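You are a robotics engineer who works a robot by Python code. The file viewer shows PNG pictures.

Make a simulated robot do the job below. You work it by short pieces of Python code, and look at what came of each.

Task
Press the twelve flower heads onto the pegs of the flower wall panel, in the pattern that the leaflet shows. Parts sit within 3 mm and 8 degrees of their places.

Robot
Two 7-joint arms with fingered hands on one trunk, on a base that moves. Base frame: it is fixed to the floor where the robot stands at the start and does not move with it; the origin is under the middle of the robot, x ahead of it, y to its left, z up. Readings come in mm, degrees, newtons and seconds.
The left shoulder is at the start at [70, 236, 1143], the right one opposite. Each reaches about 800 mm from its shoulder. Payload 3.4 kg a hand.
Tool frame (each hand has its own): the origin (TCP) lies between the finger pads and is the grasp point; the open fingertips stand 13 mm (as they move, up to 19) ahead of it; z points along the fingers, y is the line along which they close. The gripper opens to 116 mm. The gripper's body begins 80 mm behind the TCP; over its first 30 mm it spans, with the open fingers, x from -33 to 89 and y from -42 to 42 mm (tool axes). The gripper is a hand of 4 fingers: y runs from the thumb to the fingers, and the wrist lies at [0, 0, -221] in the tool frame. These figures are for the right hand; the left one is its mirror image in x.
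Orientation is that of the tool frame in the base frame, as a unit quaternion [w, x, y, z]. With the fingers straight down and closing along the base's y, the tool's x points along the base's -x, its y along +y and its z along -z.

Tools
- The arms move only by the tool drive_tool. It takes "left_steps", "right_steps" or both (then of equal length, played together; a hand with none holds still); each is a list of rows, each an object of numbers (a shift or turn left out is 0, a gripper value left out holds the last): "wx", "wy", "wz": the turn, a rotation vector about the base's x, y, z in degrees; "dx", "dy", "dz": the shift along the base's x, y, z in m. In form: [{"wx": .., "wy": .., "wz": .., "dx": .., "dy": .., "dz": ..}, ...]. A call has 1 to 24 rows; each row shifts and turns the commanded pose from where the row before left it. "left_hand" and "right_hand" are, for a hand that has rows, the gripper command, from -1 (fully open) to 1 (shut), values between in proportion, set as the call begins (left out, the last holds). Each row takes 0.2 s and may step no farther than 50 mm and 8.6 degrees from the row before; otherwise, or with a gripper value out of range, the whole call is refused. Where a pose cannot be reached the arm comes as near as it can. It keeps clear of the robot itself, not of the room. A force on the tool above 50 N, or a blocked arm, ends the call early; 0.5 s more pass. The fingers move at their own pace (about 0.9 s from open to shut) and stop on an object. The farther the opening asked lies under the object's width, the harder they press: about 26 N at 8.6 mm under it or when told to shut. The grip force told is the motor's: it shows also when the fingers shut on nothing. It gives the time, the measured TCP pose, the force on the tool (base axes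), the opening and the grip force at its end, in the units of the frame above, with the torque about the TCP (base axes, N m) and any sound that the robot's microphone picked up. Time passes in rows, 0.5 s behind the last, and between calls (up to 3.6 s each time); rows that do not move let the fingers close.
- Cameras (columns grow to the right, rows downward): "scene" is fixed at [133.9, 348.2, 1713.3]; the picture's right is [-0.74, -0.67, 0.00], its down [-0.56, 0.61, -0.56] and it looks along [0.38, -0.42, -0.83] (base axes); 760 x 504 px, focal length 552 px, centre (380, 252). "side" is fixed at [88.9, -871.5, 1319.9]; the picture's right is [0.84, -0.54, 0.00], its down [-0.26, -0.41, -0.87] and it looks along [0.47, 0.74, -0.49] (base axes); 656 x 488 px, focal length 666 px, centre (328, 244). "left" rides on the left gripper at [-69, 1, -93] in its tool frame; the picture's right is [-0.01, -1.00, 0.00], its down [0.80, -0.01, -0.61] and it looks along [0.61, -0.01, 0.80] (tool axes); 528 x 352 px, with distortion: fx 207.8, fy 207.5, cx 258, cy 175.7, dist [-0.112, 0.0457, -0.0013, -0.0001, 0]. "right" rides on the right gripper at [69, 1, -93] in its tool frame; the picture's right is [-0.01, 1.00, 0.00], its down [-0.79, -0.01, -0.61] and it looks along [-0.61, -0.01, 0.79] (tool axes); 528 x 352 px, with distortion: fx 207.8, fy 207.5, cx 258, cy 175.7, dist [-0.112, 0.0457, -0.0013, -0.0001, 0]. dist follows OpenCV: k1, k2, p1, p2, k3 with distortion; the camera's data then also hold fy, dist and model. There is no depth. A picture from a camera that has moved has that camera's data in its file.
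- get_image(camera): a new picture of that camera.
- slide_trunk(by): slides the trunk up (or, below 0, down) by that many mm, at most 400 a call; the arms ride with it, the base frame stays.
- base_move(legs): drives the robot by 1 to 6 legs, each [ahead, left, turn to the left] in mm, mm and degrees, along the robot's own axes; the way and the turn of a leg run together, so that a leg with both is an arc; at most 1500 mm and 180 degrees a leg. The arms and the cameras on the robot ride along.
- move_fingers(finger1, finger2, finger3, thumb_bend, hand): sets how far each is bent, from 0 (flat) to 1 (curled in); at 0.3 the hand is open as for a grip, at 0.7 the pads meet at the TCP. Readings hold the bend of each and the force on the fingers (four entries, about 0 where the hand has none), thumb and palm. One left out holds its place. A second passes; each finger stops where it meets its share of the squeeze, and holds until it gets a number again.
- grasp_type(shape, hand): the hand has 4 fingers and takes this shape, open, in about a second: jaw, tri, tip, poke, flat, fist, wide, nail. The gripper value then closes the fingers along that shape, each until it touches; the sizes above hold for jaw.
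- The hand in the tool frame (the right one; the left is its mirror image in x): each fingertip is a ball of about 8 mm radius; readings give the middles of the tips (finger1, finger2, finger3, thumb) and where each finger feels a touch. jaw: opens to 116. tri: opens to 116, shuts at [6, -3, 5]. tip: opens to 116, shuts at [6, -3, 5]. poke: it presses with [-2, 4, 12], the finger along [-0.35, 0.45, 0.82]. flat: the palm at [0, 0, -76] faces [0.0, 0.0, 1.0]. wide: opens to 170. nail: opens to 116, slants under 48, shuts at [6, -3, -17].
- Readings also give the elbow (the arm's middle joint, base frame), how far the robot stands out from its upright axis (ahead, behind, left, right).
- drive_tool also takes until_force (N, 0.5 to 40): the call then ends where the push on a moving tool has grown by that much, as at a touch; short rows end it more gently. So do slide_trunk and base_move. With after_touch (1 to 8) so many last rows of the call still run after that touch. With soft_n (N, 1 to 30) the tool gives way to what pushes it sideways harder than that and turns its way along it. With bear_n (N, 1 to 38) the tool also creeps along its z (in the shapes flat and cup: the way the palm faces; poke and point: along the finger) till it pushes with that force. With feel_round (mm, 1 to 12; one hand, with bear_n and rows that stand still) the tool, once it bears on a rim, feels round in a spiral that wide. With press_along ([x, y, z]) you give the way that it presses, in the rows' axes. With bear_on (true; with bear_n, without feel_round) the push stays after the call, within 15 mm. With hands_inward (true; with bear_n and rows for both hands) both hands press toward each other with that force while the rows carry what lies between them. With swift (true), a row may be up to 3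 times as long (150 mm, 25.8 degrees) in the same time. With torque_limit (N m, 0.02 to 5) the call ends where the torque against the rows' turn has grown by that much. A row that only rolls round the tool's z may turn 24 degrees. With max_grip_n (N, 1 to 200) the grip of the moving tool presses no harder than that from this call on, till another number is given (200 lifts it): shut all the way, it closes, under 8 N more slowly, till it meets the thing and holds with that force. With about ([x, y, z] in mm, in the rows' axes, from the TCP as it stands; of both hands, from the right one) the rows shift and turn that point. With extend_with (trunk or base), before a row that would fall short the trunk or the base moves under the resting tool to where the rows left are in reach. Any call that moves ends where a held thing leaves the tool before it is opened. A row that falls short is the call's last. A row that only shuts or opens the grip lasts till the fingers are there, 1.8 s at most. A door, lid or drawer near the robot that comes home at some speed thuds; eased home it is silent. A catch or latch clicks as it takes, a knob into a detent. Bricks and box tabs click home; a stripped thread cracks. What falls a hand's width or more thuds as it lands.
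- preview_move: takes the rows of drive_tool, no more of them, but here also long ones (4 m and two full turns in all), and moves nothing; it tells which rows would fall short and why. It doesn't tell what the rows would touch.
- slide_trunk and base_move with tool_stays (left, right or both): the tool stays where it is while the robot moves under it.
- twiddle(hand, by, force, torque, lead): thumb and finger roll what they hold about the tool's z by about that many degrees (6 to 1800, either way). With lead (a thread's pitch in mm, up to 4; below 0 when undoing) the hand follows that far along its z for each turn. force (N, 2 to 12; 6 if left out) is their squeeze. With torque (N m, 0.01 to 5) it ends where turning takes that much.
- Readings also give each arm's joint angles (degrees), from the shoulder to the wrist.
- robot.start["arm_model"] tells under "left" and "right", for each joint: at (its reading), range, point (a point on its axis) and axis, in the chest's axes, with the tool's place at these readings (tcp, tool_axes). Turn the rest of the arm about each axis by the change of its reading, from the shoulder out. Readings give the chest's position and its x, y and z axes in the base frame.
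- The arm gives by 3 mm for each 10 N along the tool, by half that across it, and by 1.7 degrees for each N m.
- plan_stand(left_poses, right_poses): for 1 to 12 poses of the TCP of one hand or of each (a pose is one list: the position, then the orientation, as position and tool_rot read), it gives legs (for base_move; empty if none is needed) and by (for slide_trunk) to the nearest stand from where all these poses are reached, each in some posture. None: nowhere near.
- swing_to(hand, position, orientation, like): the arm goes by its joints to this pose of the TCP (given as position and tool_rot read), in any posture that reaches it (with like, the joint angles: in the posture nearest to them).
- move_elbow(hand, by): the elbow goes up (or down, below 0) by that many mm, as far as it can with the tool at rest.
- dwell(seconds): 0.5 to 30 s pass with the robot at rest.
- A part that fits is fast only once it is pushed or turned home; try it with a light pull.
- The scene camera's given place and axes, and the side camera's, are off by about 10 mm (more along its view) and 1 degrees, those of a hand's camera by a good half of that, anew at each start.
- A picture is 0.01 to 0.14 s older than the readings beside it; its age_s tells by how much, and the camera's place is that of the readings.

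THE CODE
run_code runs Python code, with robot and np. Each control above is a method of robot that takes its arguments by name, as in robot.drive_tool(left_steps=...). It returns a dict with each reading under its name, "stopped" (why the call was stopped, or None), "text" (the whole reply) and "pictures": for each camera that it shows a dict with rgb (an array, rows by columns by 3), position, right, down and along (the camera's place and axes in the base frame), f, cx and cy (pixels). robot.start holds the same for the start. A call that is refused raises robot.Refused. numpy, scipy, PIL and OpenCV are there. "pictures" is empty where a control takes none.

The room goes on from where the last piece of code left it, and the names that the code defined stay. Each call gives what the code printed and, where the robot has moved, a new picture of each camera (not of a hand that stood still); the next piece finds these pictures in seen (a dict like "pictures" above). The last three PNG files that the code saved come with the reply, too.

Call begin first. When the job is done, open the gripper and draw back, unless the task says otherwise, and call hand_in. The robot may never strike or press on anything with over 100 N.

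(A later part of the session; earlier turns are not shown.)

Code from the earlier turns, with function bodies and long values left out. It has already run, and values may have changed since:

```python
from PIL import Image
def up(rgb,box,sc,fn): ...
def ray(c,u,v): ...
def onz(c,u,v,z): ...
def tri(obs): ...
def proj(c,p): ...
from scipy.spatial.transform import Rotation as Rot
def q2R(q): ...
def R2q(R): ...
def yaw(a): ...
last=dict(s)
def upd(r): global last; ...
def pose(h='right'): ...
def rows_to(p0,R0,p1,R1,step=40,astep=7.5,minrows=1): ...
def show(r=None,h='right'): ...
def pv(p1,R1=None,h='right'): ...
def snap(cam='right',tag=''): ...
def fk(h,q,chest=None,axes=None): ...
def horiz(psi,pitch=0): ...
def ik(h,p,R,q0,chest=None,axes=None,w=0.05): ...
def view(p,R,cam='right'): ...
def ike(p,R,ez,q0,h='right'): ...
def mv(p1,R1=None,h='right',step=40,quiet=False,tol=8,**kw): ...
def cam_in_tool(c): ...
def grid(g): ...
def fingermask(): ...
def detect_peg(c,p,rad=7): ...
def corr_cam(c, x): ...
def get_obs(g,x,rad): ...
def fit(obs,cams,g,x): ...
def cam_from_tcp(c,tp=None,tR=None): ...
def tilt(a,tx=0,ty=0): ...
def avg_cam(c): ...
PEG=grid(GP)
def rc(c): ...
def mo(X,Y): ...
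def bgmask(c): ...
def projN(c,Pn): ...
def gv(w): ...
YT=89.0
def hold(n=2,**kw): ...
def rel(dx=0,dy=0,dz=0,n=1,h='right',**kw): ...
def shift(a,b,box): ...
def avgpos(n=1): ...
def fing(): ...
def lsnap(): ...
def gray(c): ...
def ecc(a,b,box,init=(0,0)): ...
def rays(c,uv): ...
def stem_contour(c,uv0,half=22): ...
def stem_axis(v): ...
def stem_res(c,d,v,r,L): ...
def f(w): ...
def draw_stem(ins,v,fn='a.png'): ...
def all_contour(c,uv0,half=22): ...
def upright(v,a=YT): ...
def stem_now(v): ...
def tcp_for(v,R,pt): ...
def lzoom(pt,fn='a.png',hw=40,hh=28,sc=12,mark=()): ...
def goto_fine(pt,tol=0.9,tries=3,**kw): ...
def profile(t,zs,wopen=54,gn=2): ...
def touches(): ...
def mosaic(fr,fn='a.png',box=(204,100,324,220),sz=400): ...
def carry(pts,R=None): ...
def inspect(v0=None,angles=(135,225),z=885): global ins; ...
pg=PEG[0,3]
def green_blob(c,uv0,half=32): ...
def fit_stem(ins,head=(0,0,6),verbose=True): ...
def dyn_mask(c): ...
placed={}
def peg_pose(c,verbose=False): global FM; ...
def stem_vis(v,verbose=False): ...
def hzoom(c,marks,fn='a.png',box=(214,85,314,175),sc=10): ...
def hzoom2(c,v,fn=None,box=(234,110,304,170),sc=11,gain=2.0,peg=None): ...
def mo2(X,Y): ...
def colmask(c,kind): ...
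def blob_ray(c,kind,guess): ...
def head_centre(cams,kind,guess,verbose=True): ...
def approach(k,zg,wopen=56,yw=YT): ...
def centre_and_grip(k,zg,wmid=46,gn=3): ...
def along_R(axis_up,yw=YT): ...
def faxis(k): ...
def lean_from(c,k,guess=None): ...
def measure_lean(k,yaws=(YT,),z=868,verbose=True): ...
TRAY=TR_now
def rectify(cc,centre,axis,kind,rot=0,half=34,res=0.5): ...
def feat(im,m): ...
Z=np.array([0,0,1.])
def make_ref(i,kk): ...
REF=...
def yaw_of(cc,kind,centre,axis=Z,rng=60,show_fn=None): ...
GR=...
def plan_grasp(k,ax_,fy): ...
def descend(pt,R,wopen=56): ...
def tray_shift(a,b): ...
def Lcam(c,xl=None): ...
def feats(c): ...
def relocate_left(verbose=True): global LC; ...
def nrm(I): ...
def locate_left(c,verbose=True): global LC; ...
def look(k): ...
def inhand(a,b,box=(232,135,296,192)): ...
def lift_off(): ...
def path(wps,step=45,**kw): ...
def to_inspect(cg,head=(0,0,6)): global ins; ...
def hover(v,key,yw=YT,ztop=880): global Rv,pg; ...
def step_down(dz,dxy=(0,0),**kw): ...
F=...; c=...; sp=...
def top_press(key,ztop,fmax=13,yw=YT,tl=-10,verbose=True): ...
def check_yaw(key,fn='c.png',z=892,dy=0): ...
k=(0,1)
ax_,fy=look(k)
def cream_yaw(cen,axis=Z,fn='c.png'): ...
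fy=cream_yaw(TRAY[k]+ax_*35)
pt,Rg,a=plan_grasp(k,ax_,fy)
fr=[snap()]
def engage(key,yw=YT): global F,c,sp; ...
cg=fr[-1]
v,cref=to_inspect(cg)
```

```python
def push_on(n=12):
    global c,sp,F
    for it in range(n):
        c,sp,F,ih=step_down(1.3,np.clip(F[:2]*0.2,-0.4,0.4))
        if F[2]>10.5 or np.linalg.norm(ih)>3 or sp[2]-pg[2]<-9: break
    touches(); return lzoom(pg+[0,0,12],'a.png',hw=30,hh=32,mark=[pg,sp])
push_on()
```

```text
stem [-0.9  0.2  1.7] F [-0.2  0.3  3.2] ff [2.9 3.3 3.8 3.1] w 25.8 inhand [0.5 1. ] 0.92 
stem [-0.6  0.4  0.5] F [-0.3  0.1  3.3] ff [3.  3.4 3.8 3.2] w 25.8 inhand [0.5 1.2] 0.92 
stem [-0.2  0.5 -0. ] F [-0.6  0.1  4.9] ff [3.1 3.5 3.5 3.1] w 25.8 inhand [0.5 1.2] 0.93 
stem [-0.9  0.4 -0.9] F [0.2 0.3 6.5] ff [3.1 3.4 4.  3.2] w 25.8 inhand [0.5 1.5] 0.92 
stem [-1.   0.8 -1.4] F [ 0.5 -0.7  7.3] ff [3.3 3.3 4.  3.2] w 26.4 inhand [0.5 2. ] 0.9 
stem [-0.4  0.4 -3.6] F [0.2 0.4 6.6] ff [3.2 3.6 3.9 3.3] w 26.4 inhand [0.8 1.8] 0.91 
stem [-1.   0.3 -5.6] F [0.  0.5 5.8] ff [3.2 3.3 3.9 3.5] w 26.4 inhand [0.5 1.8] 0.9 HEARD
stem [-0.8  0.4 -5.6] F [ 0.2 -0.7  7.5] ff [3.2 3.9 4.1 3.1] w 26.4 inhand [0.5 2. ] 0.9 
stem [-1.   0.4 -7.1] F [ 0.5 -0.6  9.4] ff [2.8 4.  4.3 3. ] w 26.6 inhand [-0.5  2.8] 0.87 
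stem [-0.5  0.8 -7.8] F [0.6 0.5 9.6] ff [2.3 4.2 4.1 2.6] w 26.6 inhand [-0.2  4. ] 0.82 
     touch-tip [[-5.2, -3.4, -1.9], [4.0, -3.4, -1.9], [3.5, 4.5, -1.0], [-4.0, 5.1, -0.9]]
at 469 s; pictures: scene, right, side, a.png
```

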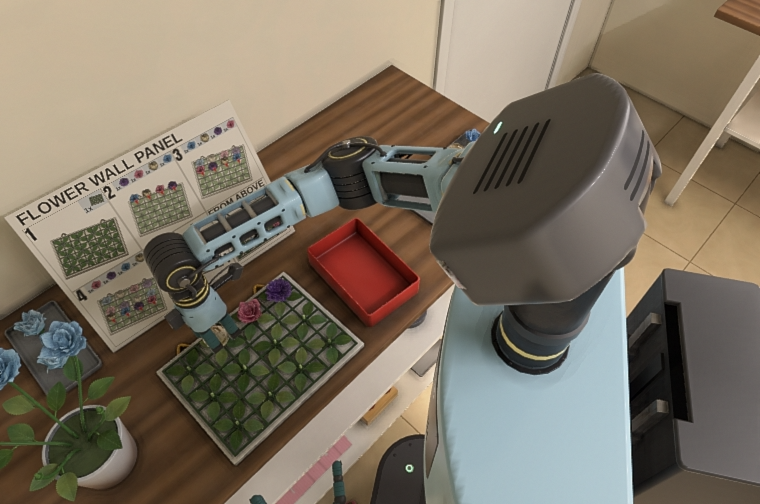

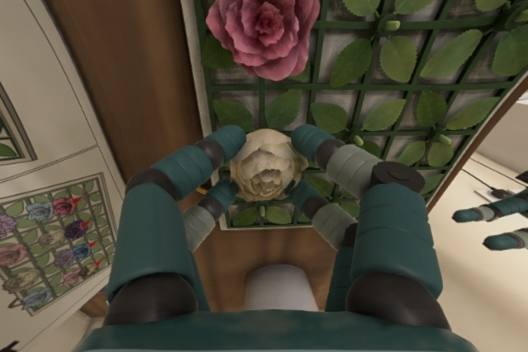

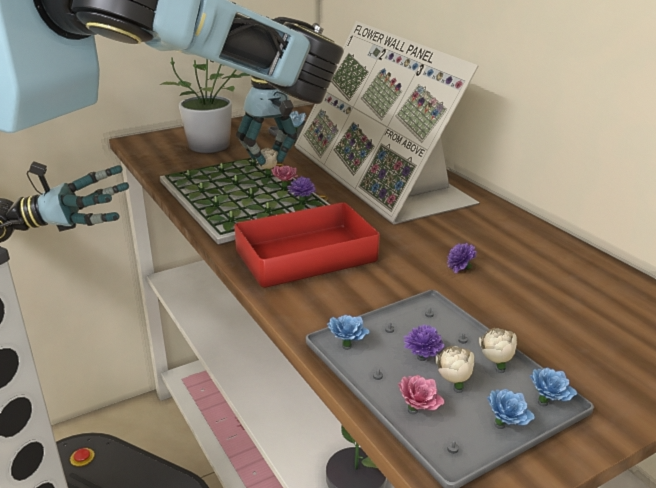

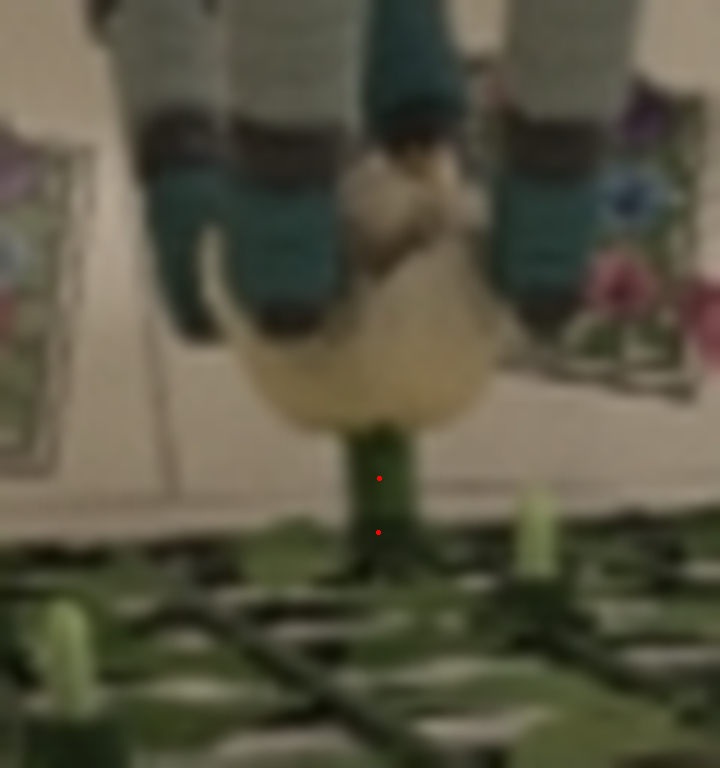

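```python
heard=[]
def upd(r):
    global last
    last=r
    for ln_ in r['text'].split('\n'):
        if ln_.startswith('heard'): print('   >>>',ln_,'at',r['clock']); heard.append((r['clock'],ln_))
    return r
def release(w=46):
    rel(0,0,1.5); hold(3,right_hand=gv(w)); rel(0,0,55,n=4)
def shut_for_press(): hold(1,right_hand=1,max_grip_n=15); hold(1)
release(); placed[(0,1)]='cream'
im=lzoom(PEG[0,1]+[0,0,22],None,hw=30,hh=28,mark=[PEG[0,1]+[0,0,45],PEG[0,1]+[0,0,50]]); im.save('a.png')
rel(0,0,10); shut_for_press()
ims=[top_press((0,2),838.5,15)]
rel(0,0,10)
ims.append(top_press((0,3),840,15,tl=-25))
W=Image.new('RGB',(1440,672)); W.paste(ims[0],(0,0)); W.paste(ims[1],(720,0)); W.save('b.png')
```

```text
press (pad bottom z, N) [(839.6, -0.1), (837.9, 0.3), (838.0, 3.3), (837.7, 5.8), (837.8, 7.9), (837.6, 10.1), (837.2, 12.5), (836.8, 14.7), (836.3, 19.4)] side [ 4.  -0.8] off [ 0.6 -0.8]
press (pad bottom z, N) [(843.0, 1.8), (842.8, 3.6), (842.3, 8.3), (841.8, 10.5), (841.6, 13.5), (841.7, 15.8)] side [ 2.3 -0.4] off [ 1.3 -0.9]
at 497 s; pictures: scene, right, side, a.png, b.png
```

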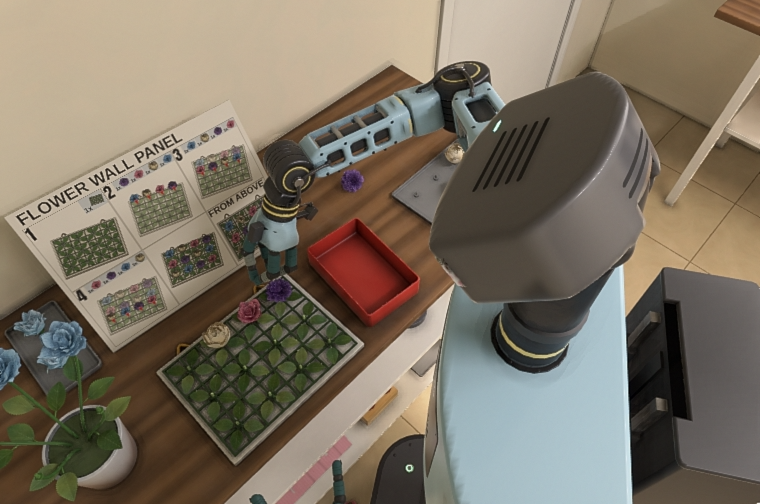

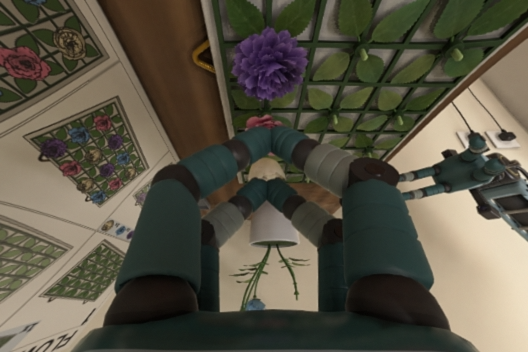

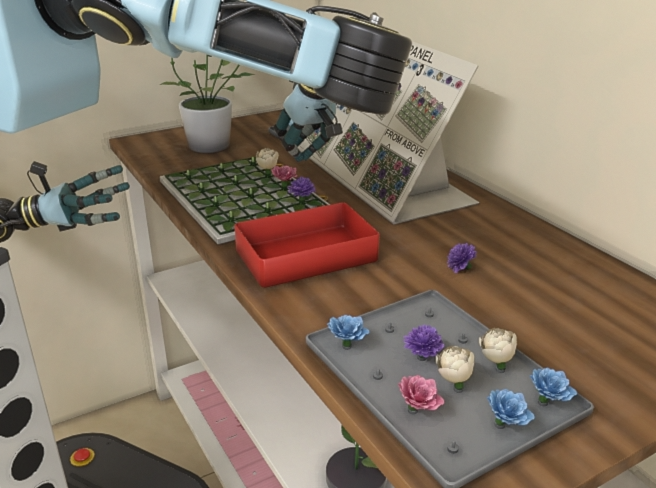

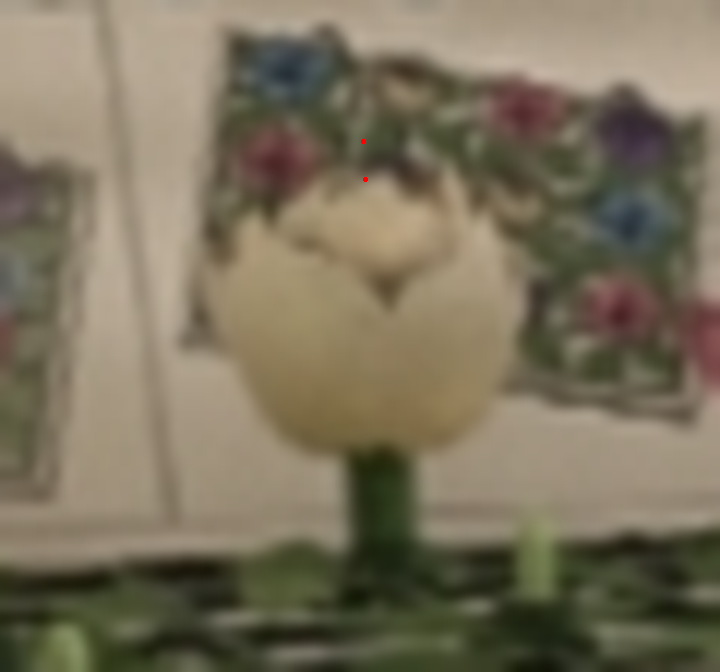

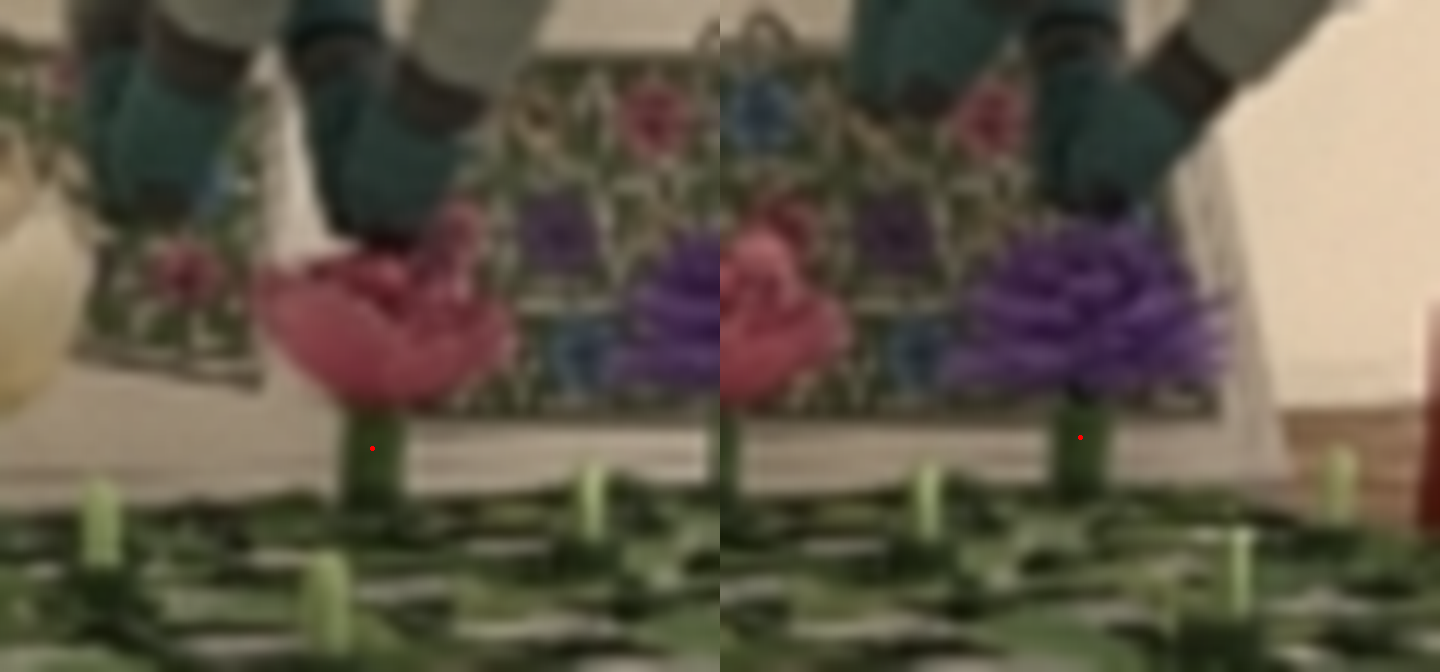

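```python
def twist(key,fy,target=-1.2):
    pg=PEG[key]; kind=placed[key]; G=GR[kind]
    R=yaw(YT+fy+1)*Rot.from_euler('xy',G['extra'],degrees=True)
    off=Rot.from_euler('z',fy,degrees=True).apply([1.2,-2.3,0]) if kind in('pink','blue') else np.zeros(3)
    cen=np.array([pg[0],pg[1],801+G['h']-2.0])+off; pt=cen-R.apply([0,0,4.5])
    path([(pt+[0,0,45],R)],right_hand=gv(52),max_grip_n=2.5); hold(1)
    descend(pt,R,52)
    hold(1,right_hand=1,max_grip_n=2.5); fing(); touches()
    d=target-fy; n=int(np.ceil(abs(d)/3)); p=avgpos()[1]
    upd(robot.drive_tool(right_steps=[dict(wz=d/n)]*n,about=[float(pg[0]-p[0]),float(pg[1]-p[1]),0.],torque_limit=0.1)); show()
    hold(3,right_hand=gv(48)); rel(0,0,50,n=4)
rel(0,0,20); path([([630,130,905],yaw(YT))],right_hand=gv(52))
y=check_yaw((0,2))
twist((0,2),y[0])
check_yaw((0,2),'a.png')
c=snap(); print(peg_pose(c,True)[2])
```

```text
(0, 2) pink centre off [ 1.1 -2.2] req 22.2 yaw (-15.0, 0.928, array([-13., -15.]))
grasp err [ 0.8  0.3 -0.3]
w 34.3 g 2.8 ff [0.9, 0.3, 1.1, 0.0, 0.5, 0.0] tips [[18.8, 26.5, 4.6], [-19.0, 30.0, 5.2], [-20.1, -19.8, 4.7], [19.8, -25.4, 5.1]] F [-0.2, -0.1, 1.1] T [0.0, 0.02, 0.0]
     touch-tip [[-3.0, -5.6, 1.5], None, [7.2, 3.2, 2.9], [-3.5, 6.1, 1.4]]
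right t 506.3 p [639.  148.2 834.8] rot [ 7.1 -0.1 88.1] F [-1.0, 0.4, 1.4] T [-0.03, 0.07, 0.0] w 34.3 g 2.2 stop None
(0, 2) pink centre off [ 0.5 -2.1] req 22.1 yaw (-3.0, 0.93, array([-3., -3.]))
   pegs [(1, 2), (1, 3), (2, 2)] [ 0.  -0.2 -0.4 -0.1  0.8  0.3] corr [ 0.7 -0.2  0.2]
3
at 510 s; pictures: scene, right, side, c.png, a.png
```

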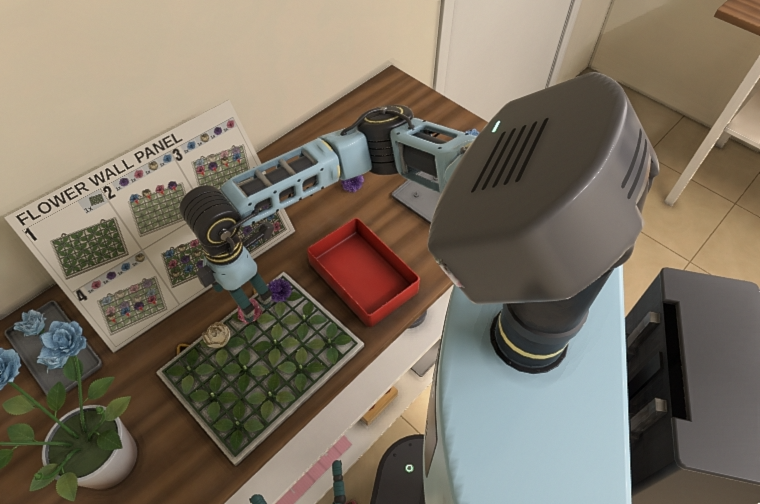

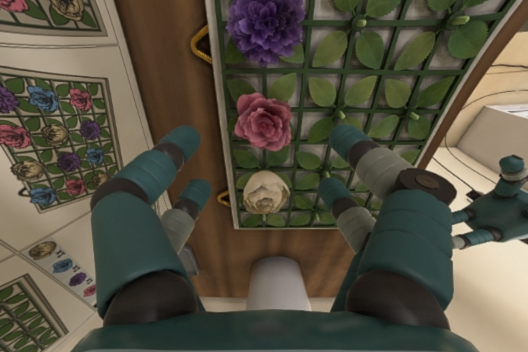

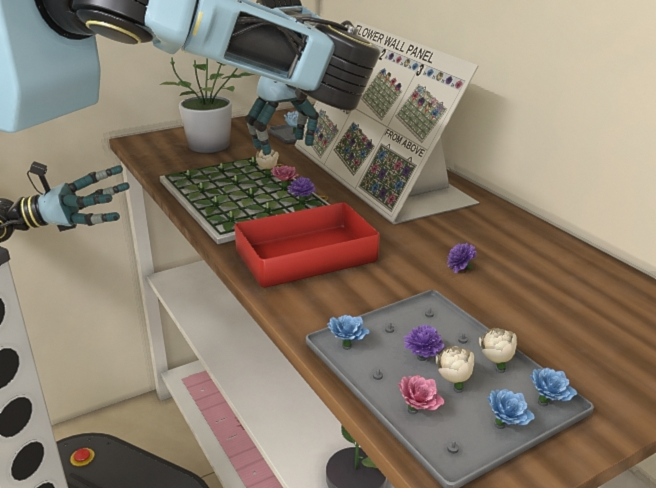

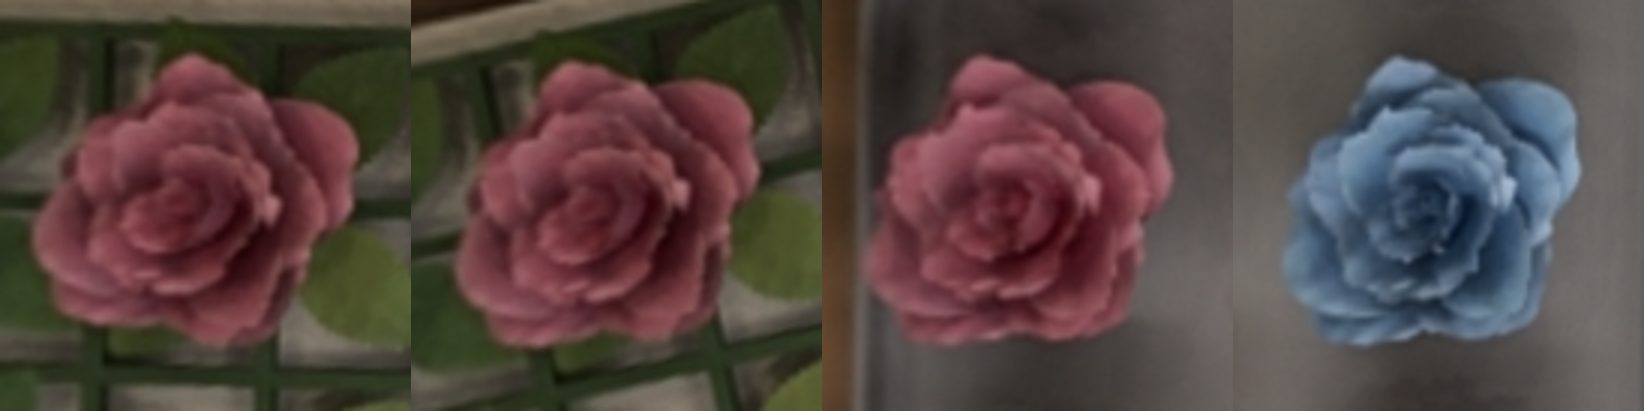

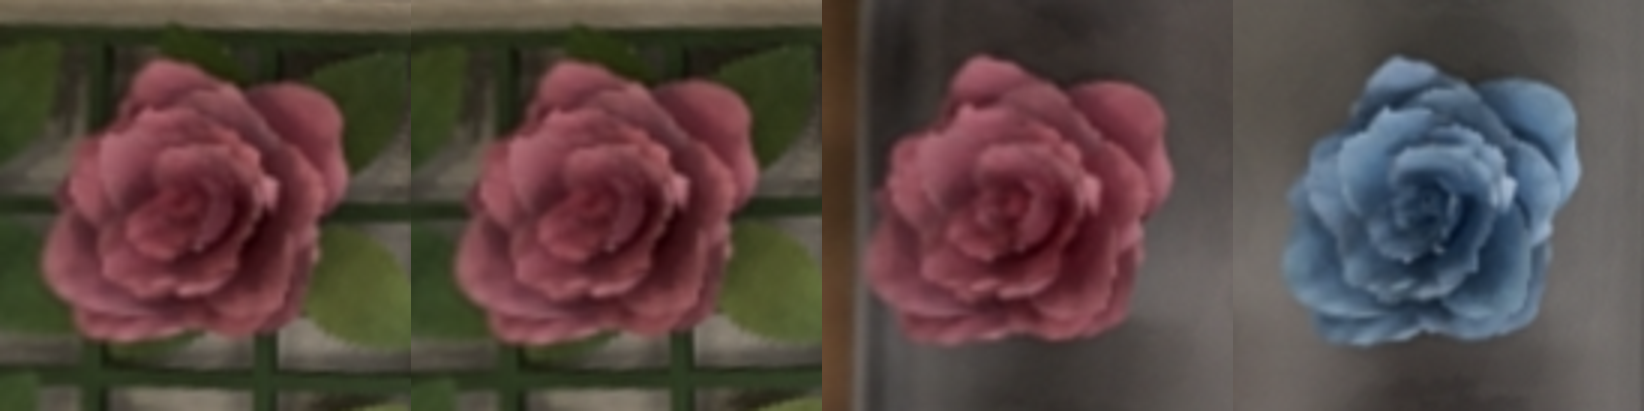

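```python
mv([600,150,915],tilt(YT,38),quiet=True); hold(1); p1=snap()
mv([520,190,915],tilt(YT-25,36,-17),quiet=True); hold(1); p2=snap()
W=Image.new('RGB',(1600,1000))
for i,k_ in enumerate([p1,p2]): W.paste(Image.fromarray(k_['rgb']).crop((164,80,364,330)).resize((800,1000),Image.LANCZOS),(800*i,0))
W.save('a.png')
mv([580,100,915],yaw(YT),quiet=True)
```

```text
at 516 s; pictures: scene, right, side, a.png
```

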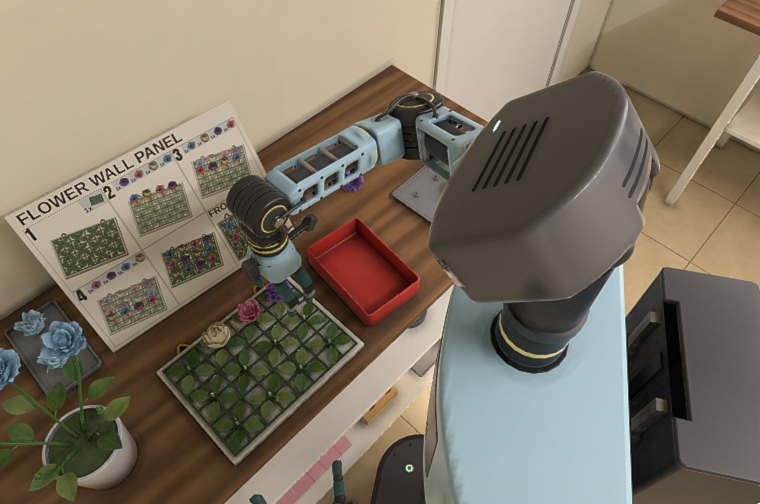

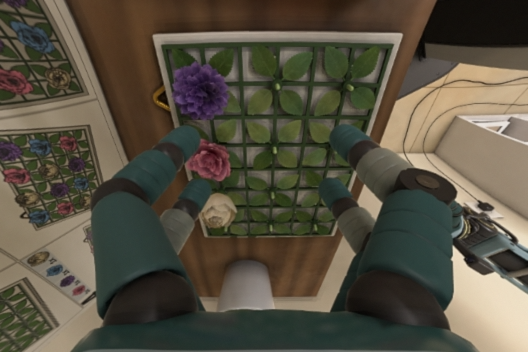

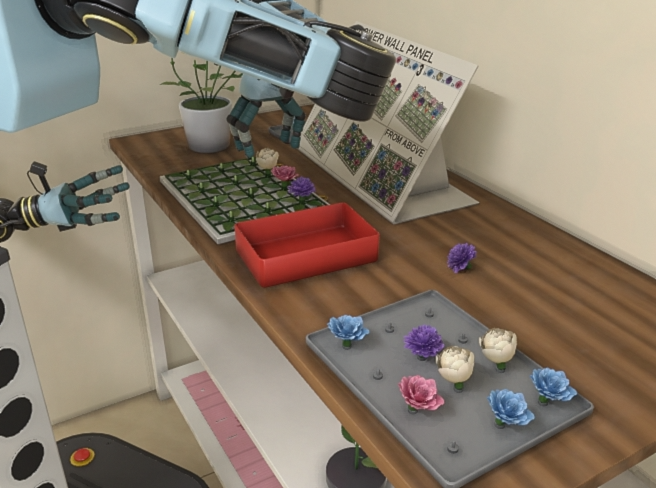

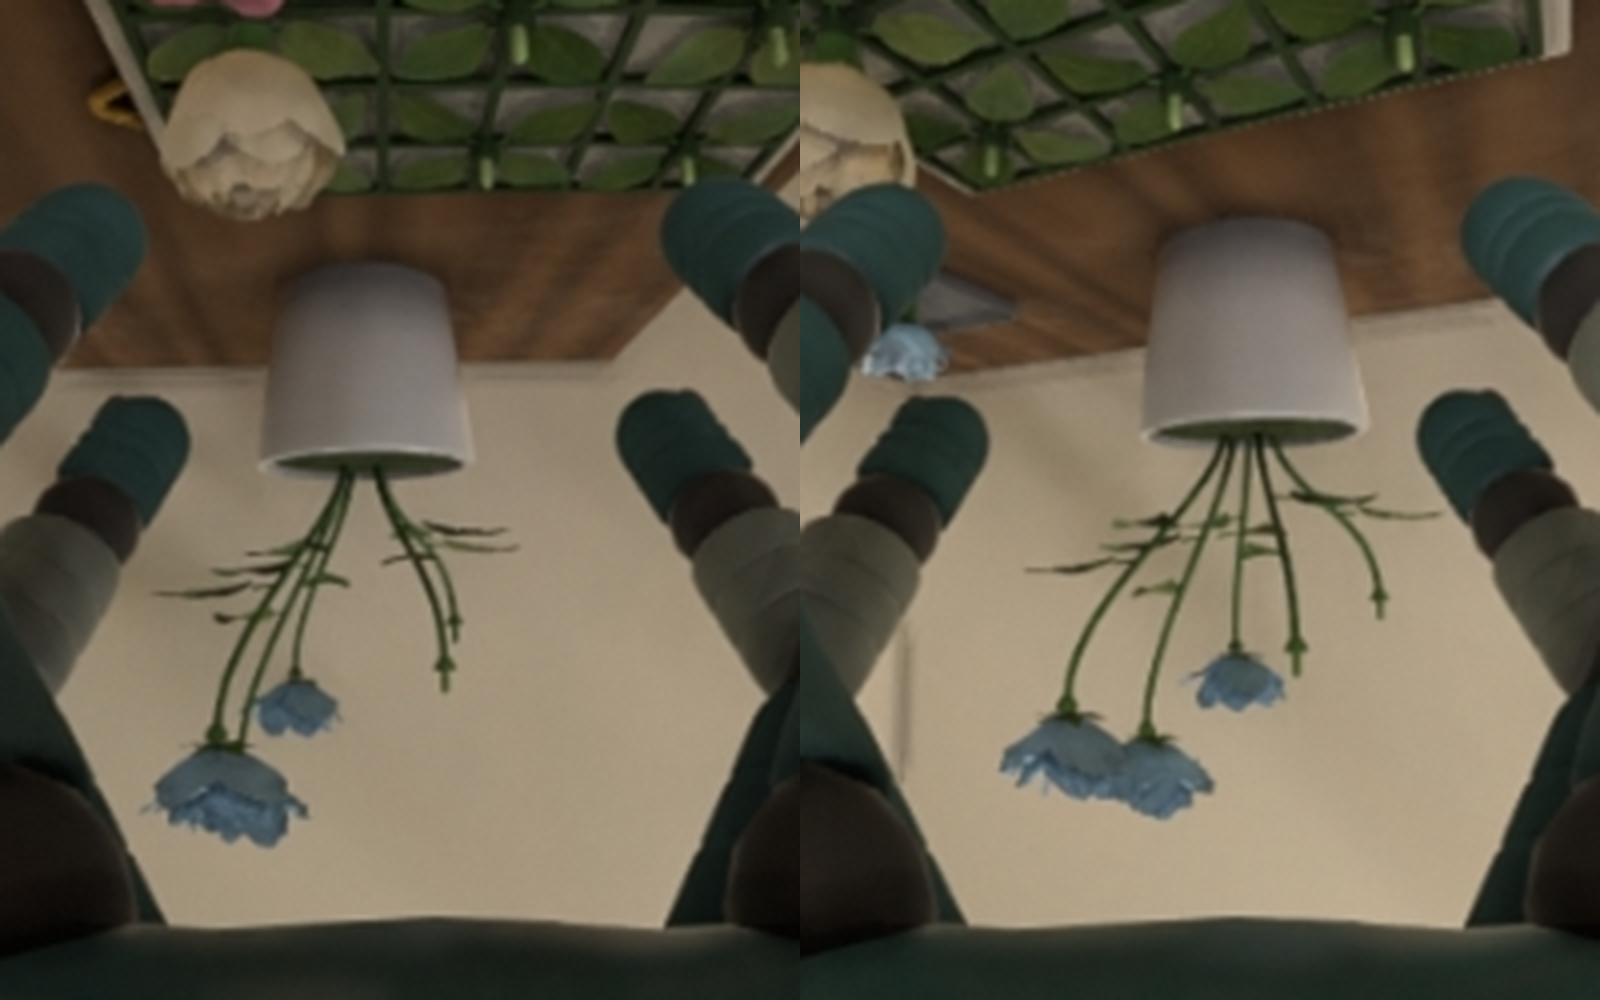

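```python
def mp(i,X,Y): return (rc([p1,p2][i]),164+(X%800)/4,80+Y/4)
print('near bloom',tri([mp(0,222,785),mp(1,1062,755)]),'stem',tri([mp(0,217,735),mp(1,1067,705)]))
print('bare stem',tri([mp(0,445,668),mp(1,1297,650)]),tri([mp(0,445,668),mp(1,1380,598)]),'leaf',tri([mp(0,157,593),mp(1,1027,570)]))
carry([[615,-150,905],[615,-400,900]])
k=(0,3); ax_,fy=look(k)
for kd in('pink','blue'): GR[kd].update(h=32.3,extra=[-4,-3.5])
pt,Rg,a=plan_grasp(k,ax_,fy)
fr=[descend(pt,Rg)]
hold(1,right_hand=1,max_grip_n=3); fing(); touches(); fr.append(snap())
mosaic(fr,sz=500)
```

```text
near bloom (array([ 675.9,  387.5, 1021.9]), [0.6, 0.6]) stem (array([ 680.6,  398.2, 1003.8]), [0.3, 0.3])
bare stem (array([583.6, 422.3, 979.3]), [0.5, 0.5]) (array([576.6, 535.9, 976.9]), [12.4, 12.4]) leaf (array([711.7, 410. , 945.4]), [0.7, 0.7])
  lean [ 3.9 -7.8] req 23.0
  yaw (-1.0, 0.95, array([-1., -1.]))
grasp err [ 0.1  1.  -0.5]
w 33.9 g 3.2 ff [2.4, 2.8, 1.9, 0.0, 3.5, 0.0] tips [[19.0, 25.3, 4.1], [-19.0, 23.2, 3.9], [-18.5, -20.4, 4.1], [19.6, -26.3, 4.7]] F [-0.4, -0.8, -0.3] T [0.0, 0.0, 0.0]
     touch-tip [[-4.6, -5.3, 0.1], [3.3, -3.4, -3.9], [4.2, 4.8, 0.7], [-2.9, 6.2, 2.1]]
at 527 s; pictures: scene, right, side, c.png, a.png
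```

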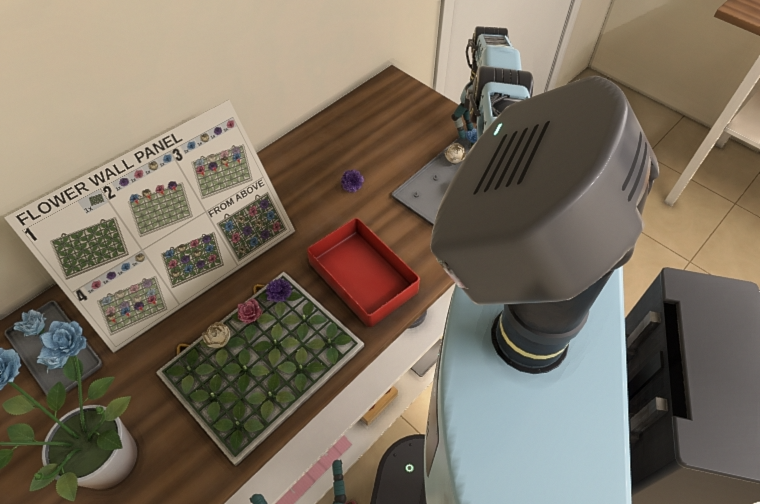

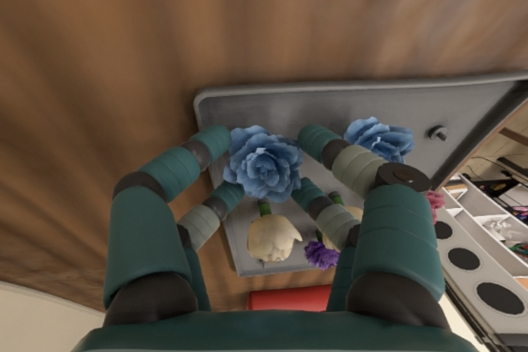

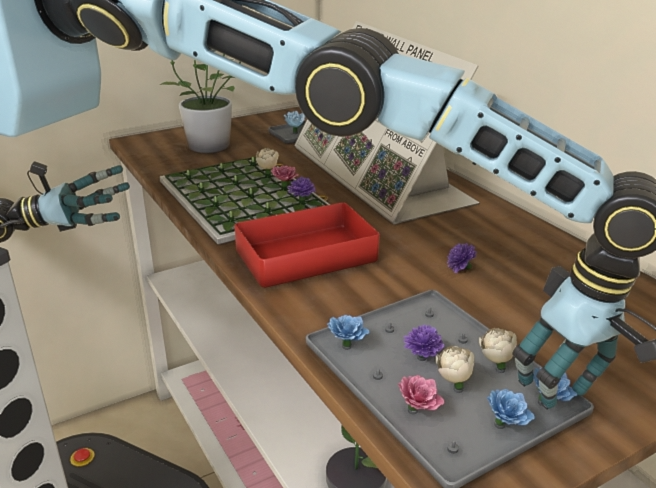

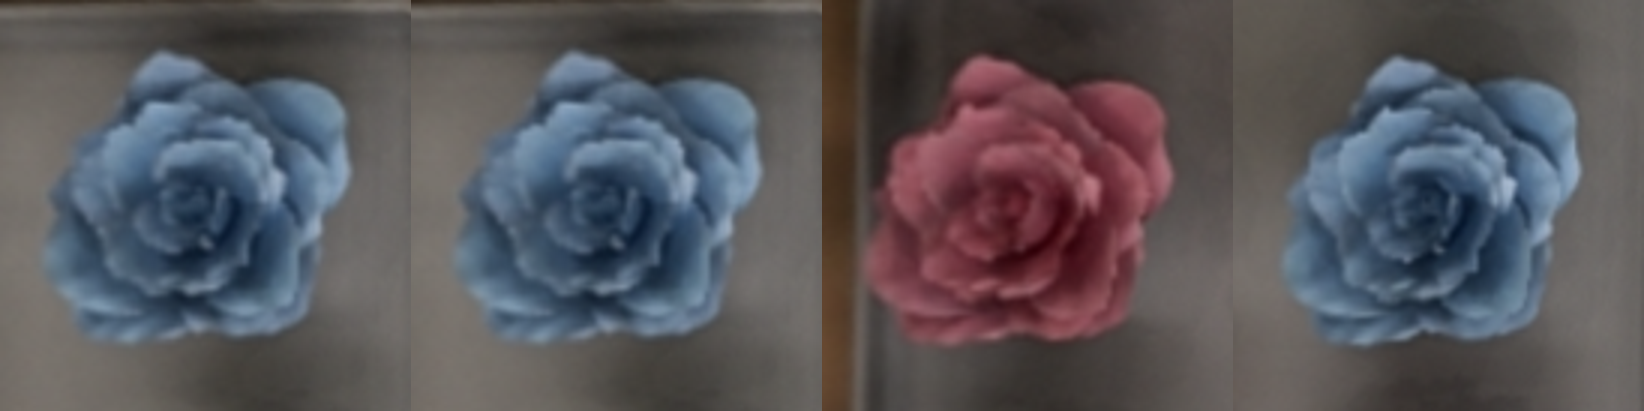

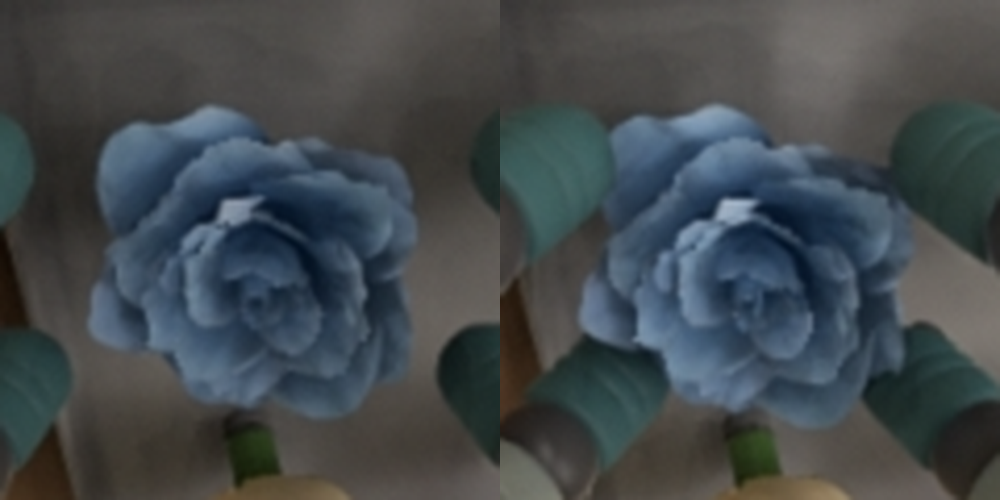

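```python
BLOOM=np.array([676,388,1022.])
cg=fr[-1]
lift_off()
v,cref=to_inspect(cg)
R_=upright(v); w_=tcp_for(v,R_,PEG[0,0])+R_.apply([0,0,-200]); dist=np.linalg.norm((w_-BLOOM)[:2]); print('wrist',w_,dist)
assert abs(v[3])<12 and abs(v[4])<12 and 26<v[2]<38 and dist>95
engage((0,0))
```

```text
in hand (array([-1., -1.]), 0.79) [2.9, 2.7, 2.4, 0.0, 3.1, 0.1]
  in hand (array([-0.5, -1. ]), 0.81) [3.3, 2.4, 3.0, 0.1, 2.8, 0.1]
     touch-tip [[-4.0, -5.5, 0.2], [2.4, -4.8, -4.5], [4.5, 3.2, 0.9], [-2.1, 6.2, 2.1]]
  left cam [0.53, -0.14, 0.58, -0.04, -0.01, 0.02] med 0.03
  left cam [0.55, -0.14, 0.49, -0.03, -0.01, 0.03] med 0.03
stem [-1.38, 0.75, 31.92, -3.96, 3.2] r 4.89 rms 0.12 n [36, 33] off [-0.  -0.   0.1  0.   0.  -0.1]
wrist [ 628.4  304.1 1037.7] 96.46114542493237
   pegs [(1, 1), (2, 0)] [-0.1 -0.   0.1  0.1] corr [ 0.1 -0.1  0.3]
hover [-2.6 -1.  14.3]
      [-0.9 -0.7 11.4]
      [0.4 0.2 9.4]
inhand at hover (array([0. , 0.2]), 0.92)
stem [-0.7 -0.2  7.4] F [-0.   0.2 -0.1] ff [2.8 2.  2.5 2.5] w 31.3 inhand [0.  0.2] 0.93 
stem [-0.4 -0.3  5.3] F [ 0.1 -0.  -0.2] ff [2.8 2.1 2.8 2.6] w 31.2 inhand [-0.2  0.2] 0.91 
stem [ 0.6 -0.2  4.1] F [0.2 0.1 0.2] ff [2.8 1.7 2.7 2. ] w 30.7 inhand [-0.8 -0.8] 0.82 
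stem [ 0.8 -0.3  2.8] F [ 0.7 -0.9  1.4] ff [3.1 1.1 2.2 2.8] w 31.5 inhand [-0.8 -0.5] 0.83 
stem [ 1.7 -1.   2.8] F [ 0.7 -0.9  2.2] ff [3.  1.1 2.2 3.3] w 31.6 inhand [-0.8 -0.5] 0.82 
stem [ 2.  -1.2  2.1] F [ 1.1 -1.4  3. ] ff [3.  1.1 2.5 3.5] w 31.6 inhand [-1.  -0.2] 0.82
at 552 s; pictures: scene, right, side, a.png, b.png
```

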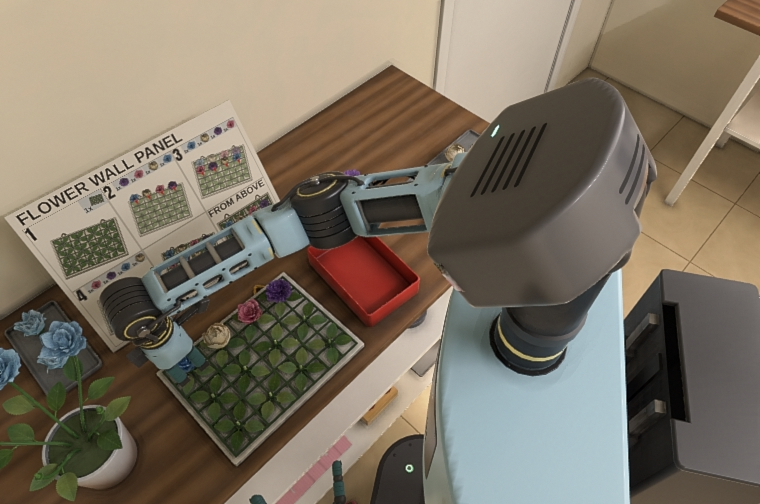

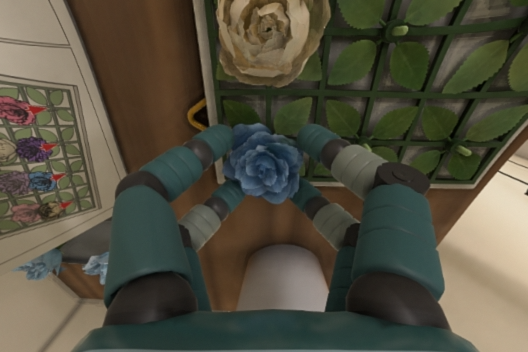

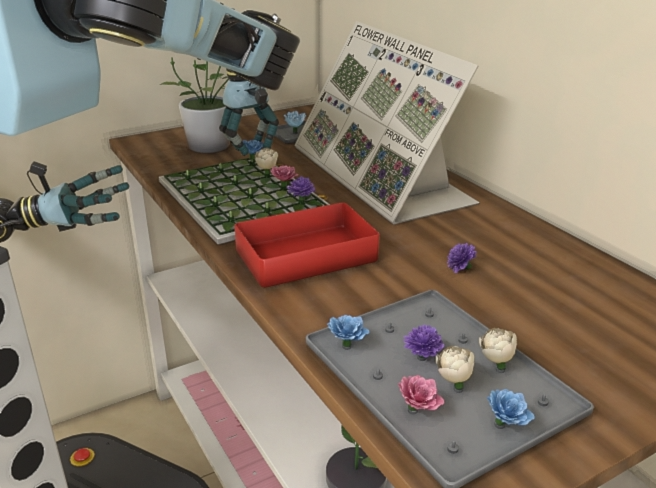

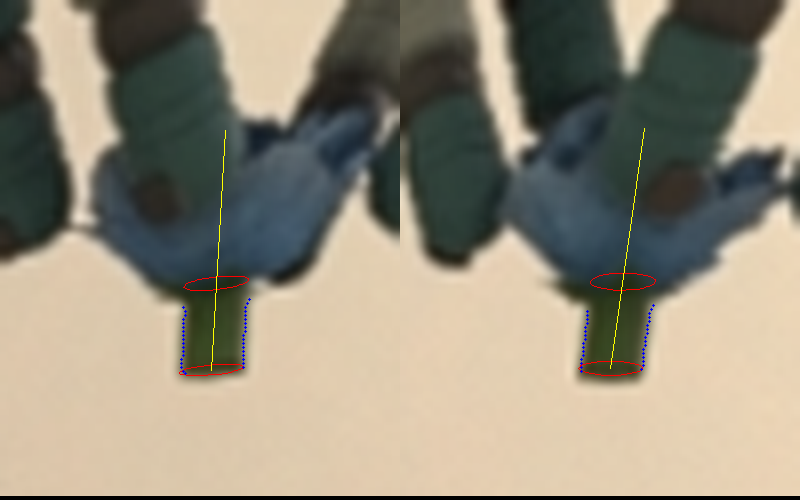

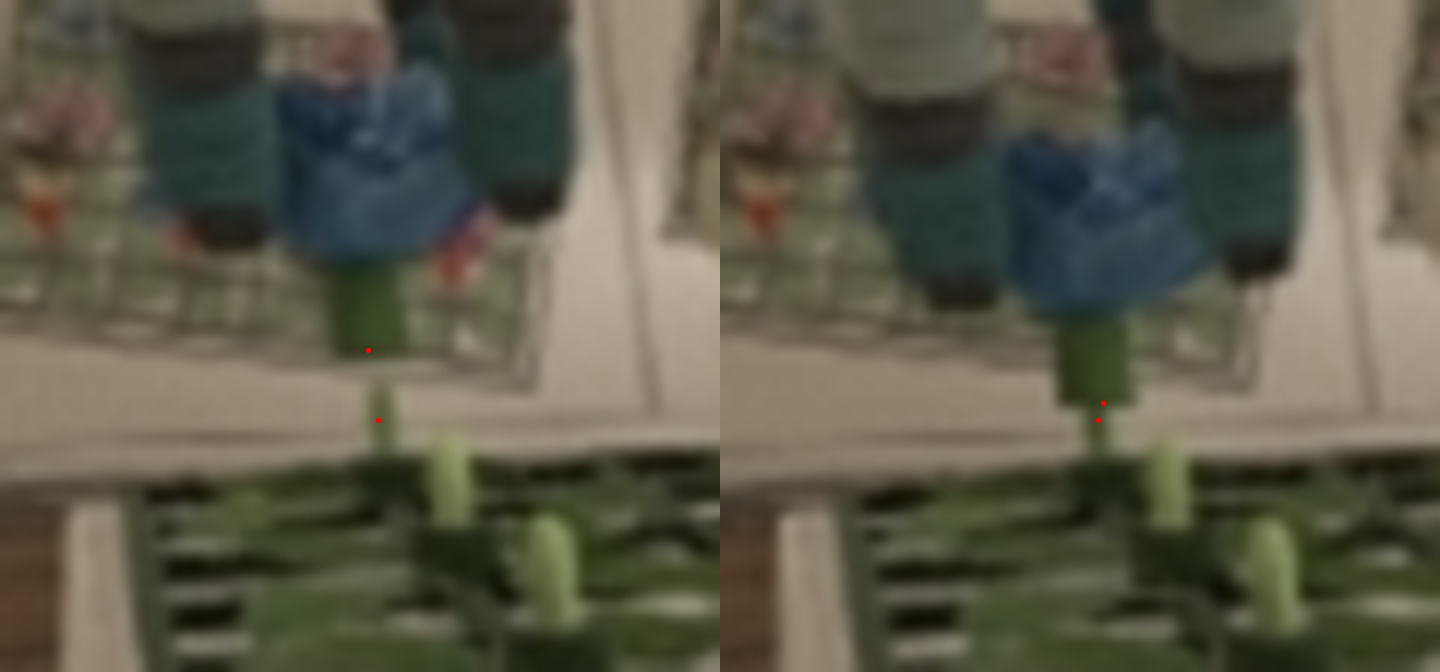

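```python
import inspect as _insp
import time
im=push_on()
release(); placed[(0,0)]='blue'
lzoom(pg+[0,0,15],'b.png',hw=40,hh=32,mark=[pg])
show()
```

```text
stem [ 2.1 -0.9  0.8] F [ 1.1 -1.5  3.9] ff [3.3 1.  2.3 4. ] w 31.6 inhand [-1.  -0.2] 0.82 
stem [ 1.7 -1.3  0.1] F [ 2.  -1.2  5.2] ff [3.1 0.9 3.2 4.1] w 31.6 inhand [-1.2  0. ] 0.83 
stem [ 2.4 -1.5 -0.6] F [ 1.1 -0.9  5.1] ff [3.5 0.5 2.9 3.5] w 30.9 inhand [-1.2  0. ] 0.8 
stem [ 2.6 -1.2 -3.8] F [ 2.9 -0.2  5.7] ff [1.6 0.5 3.7 3.3] w 31.0 inhand [-2.5  1.5] 0.64 
stem [ 4.  -1.6 -5.5] F [2.7 0.6 4.2] ff [1.6 0.1 3.3 3. ] w 30.2 inhand [-2.2  3. ] 0.55 
     touch-tip [[-3.9, -4.2, -4.5], None, [5.5, 3.5, 0.7], [-2.2, 5.2, 2.6]]
right t 561.8 p [642.6 290.  889.7] rot [-5.6  1.  88.8] F [-0.2, 0.8, -0.2] T [0.0, 0.01, -0.01] w 46.5 g 0.1 stop None
at 562 s; pictures: scene, right, side, a.png, b.png
```

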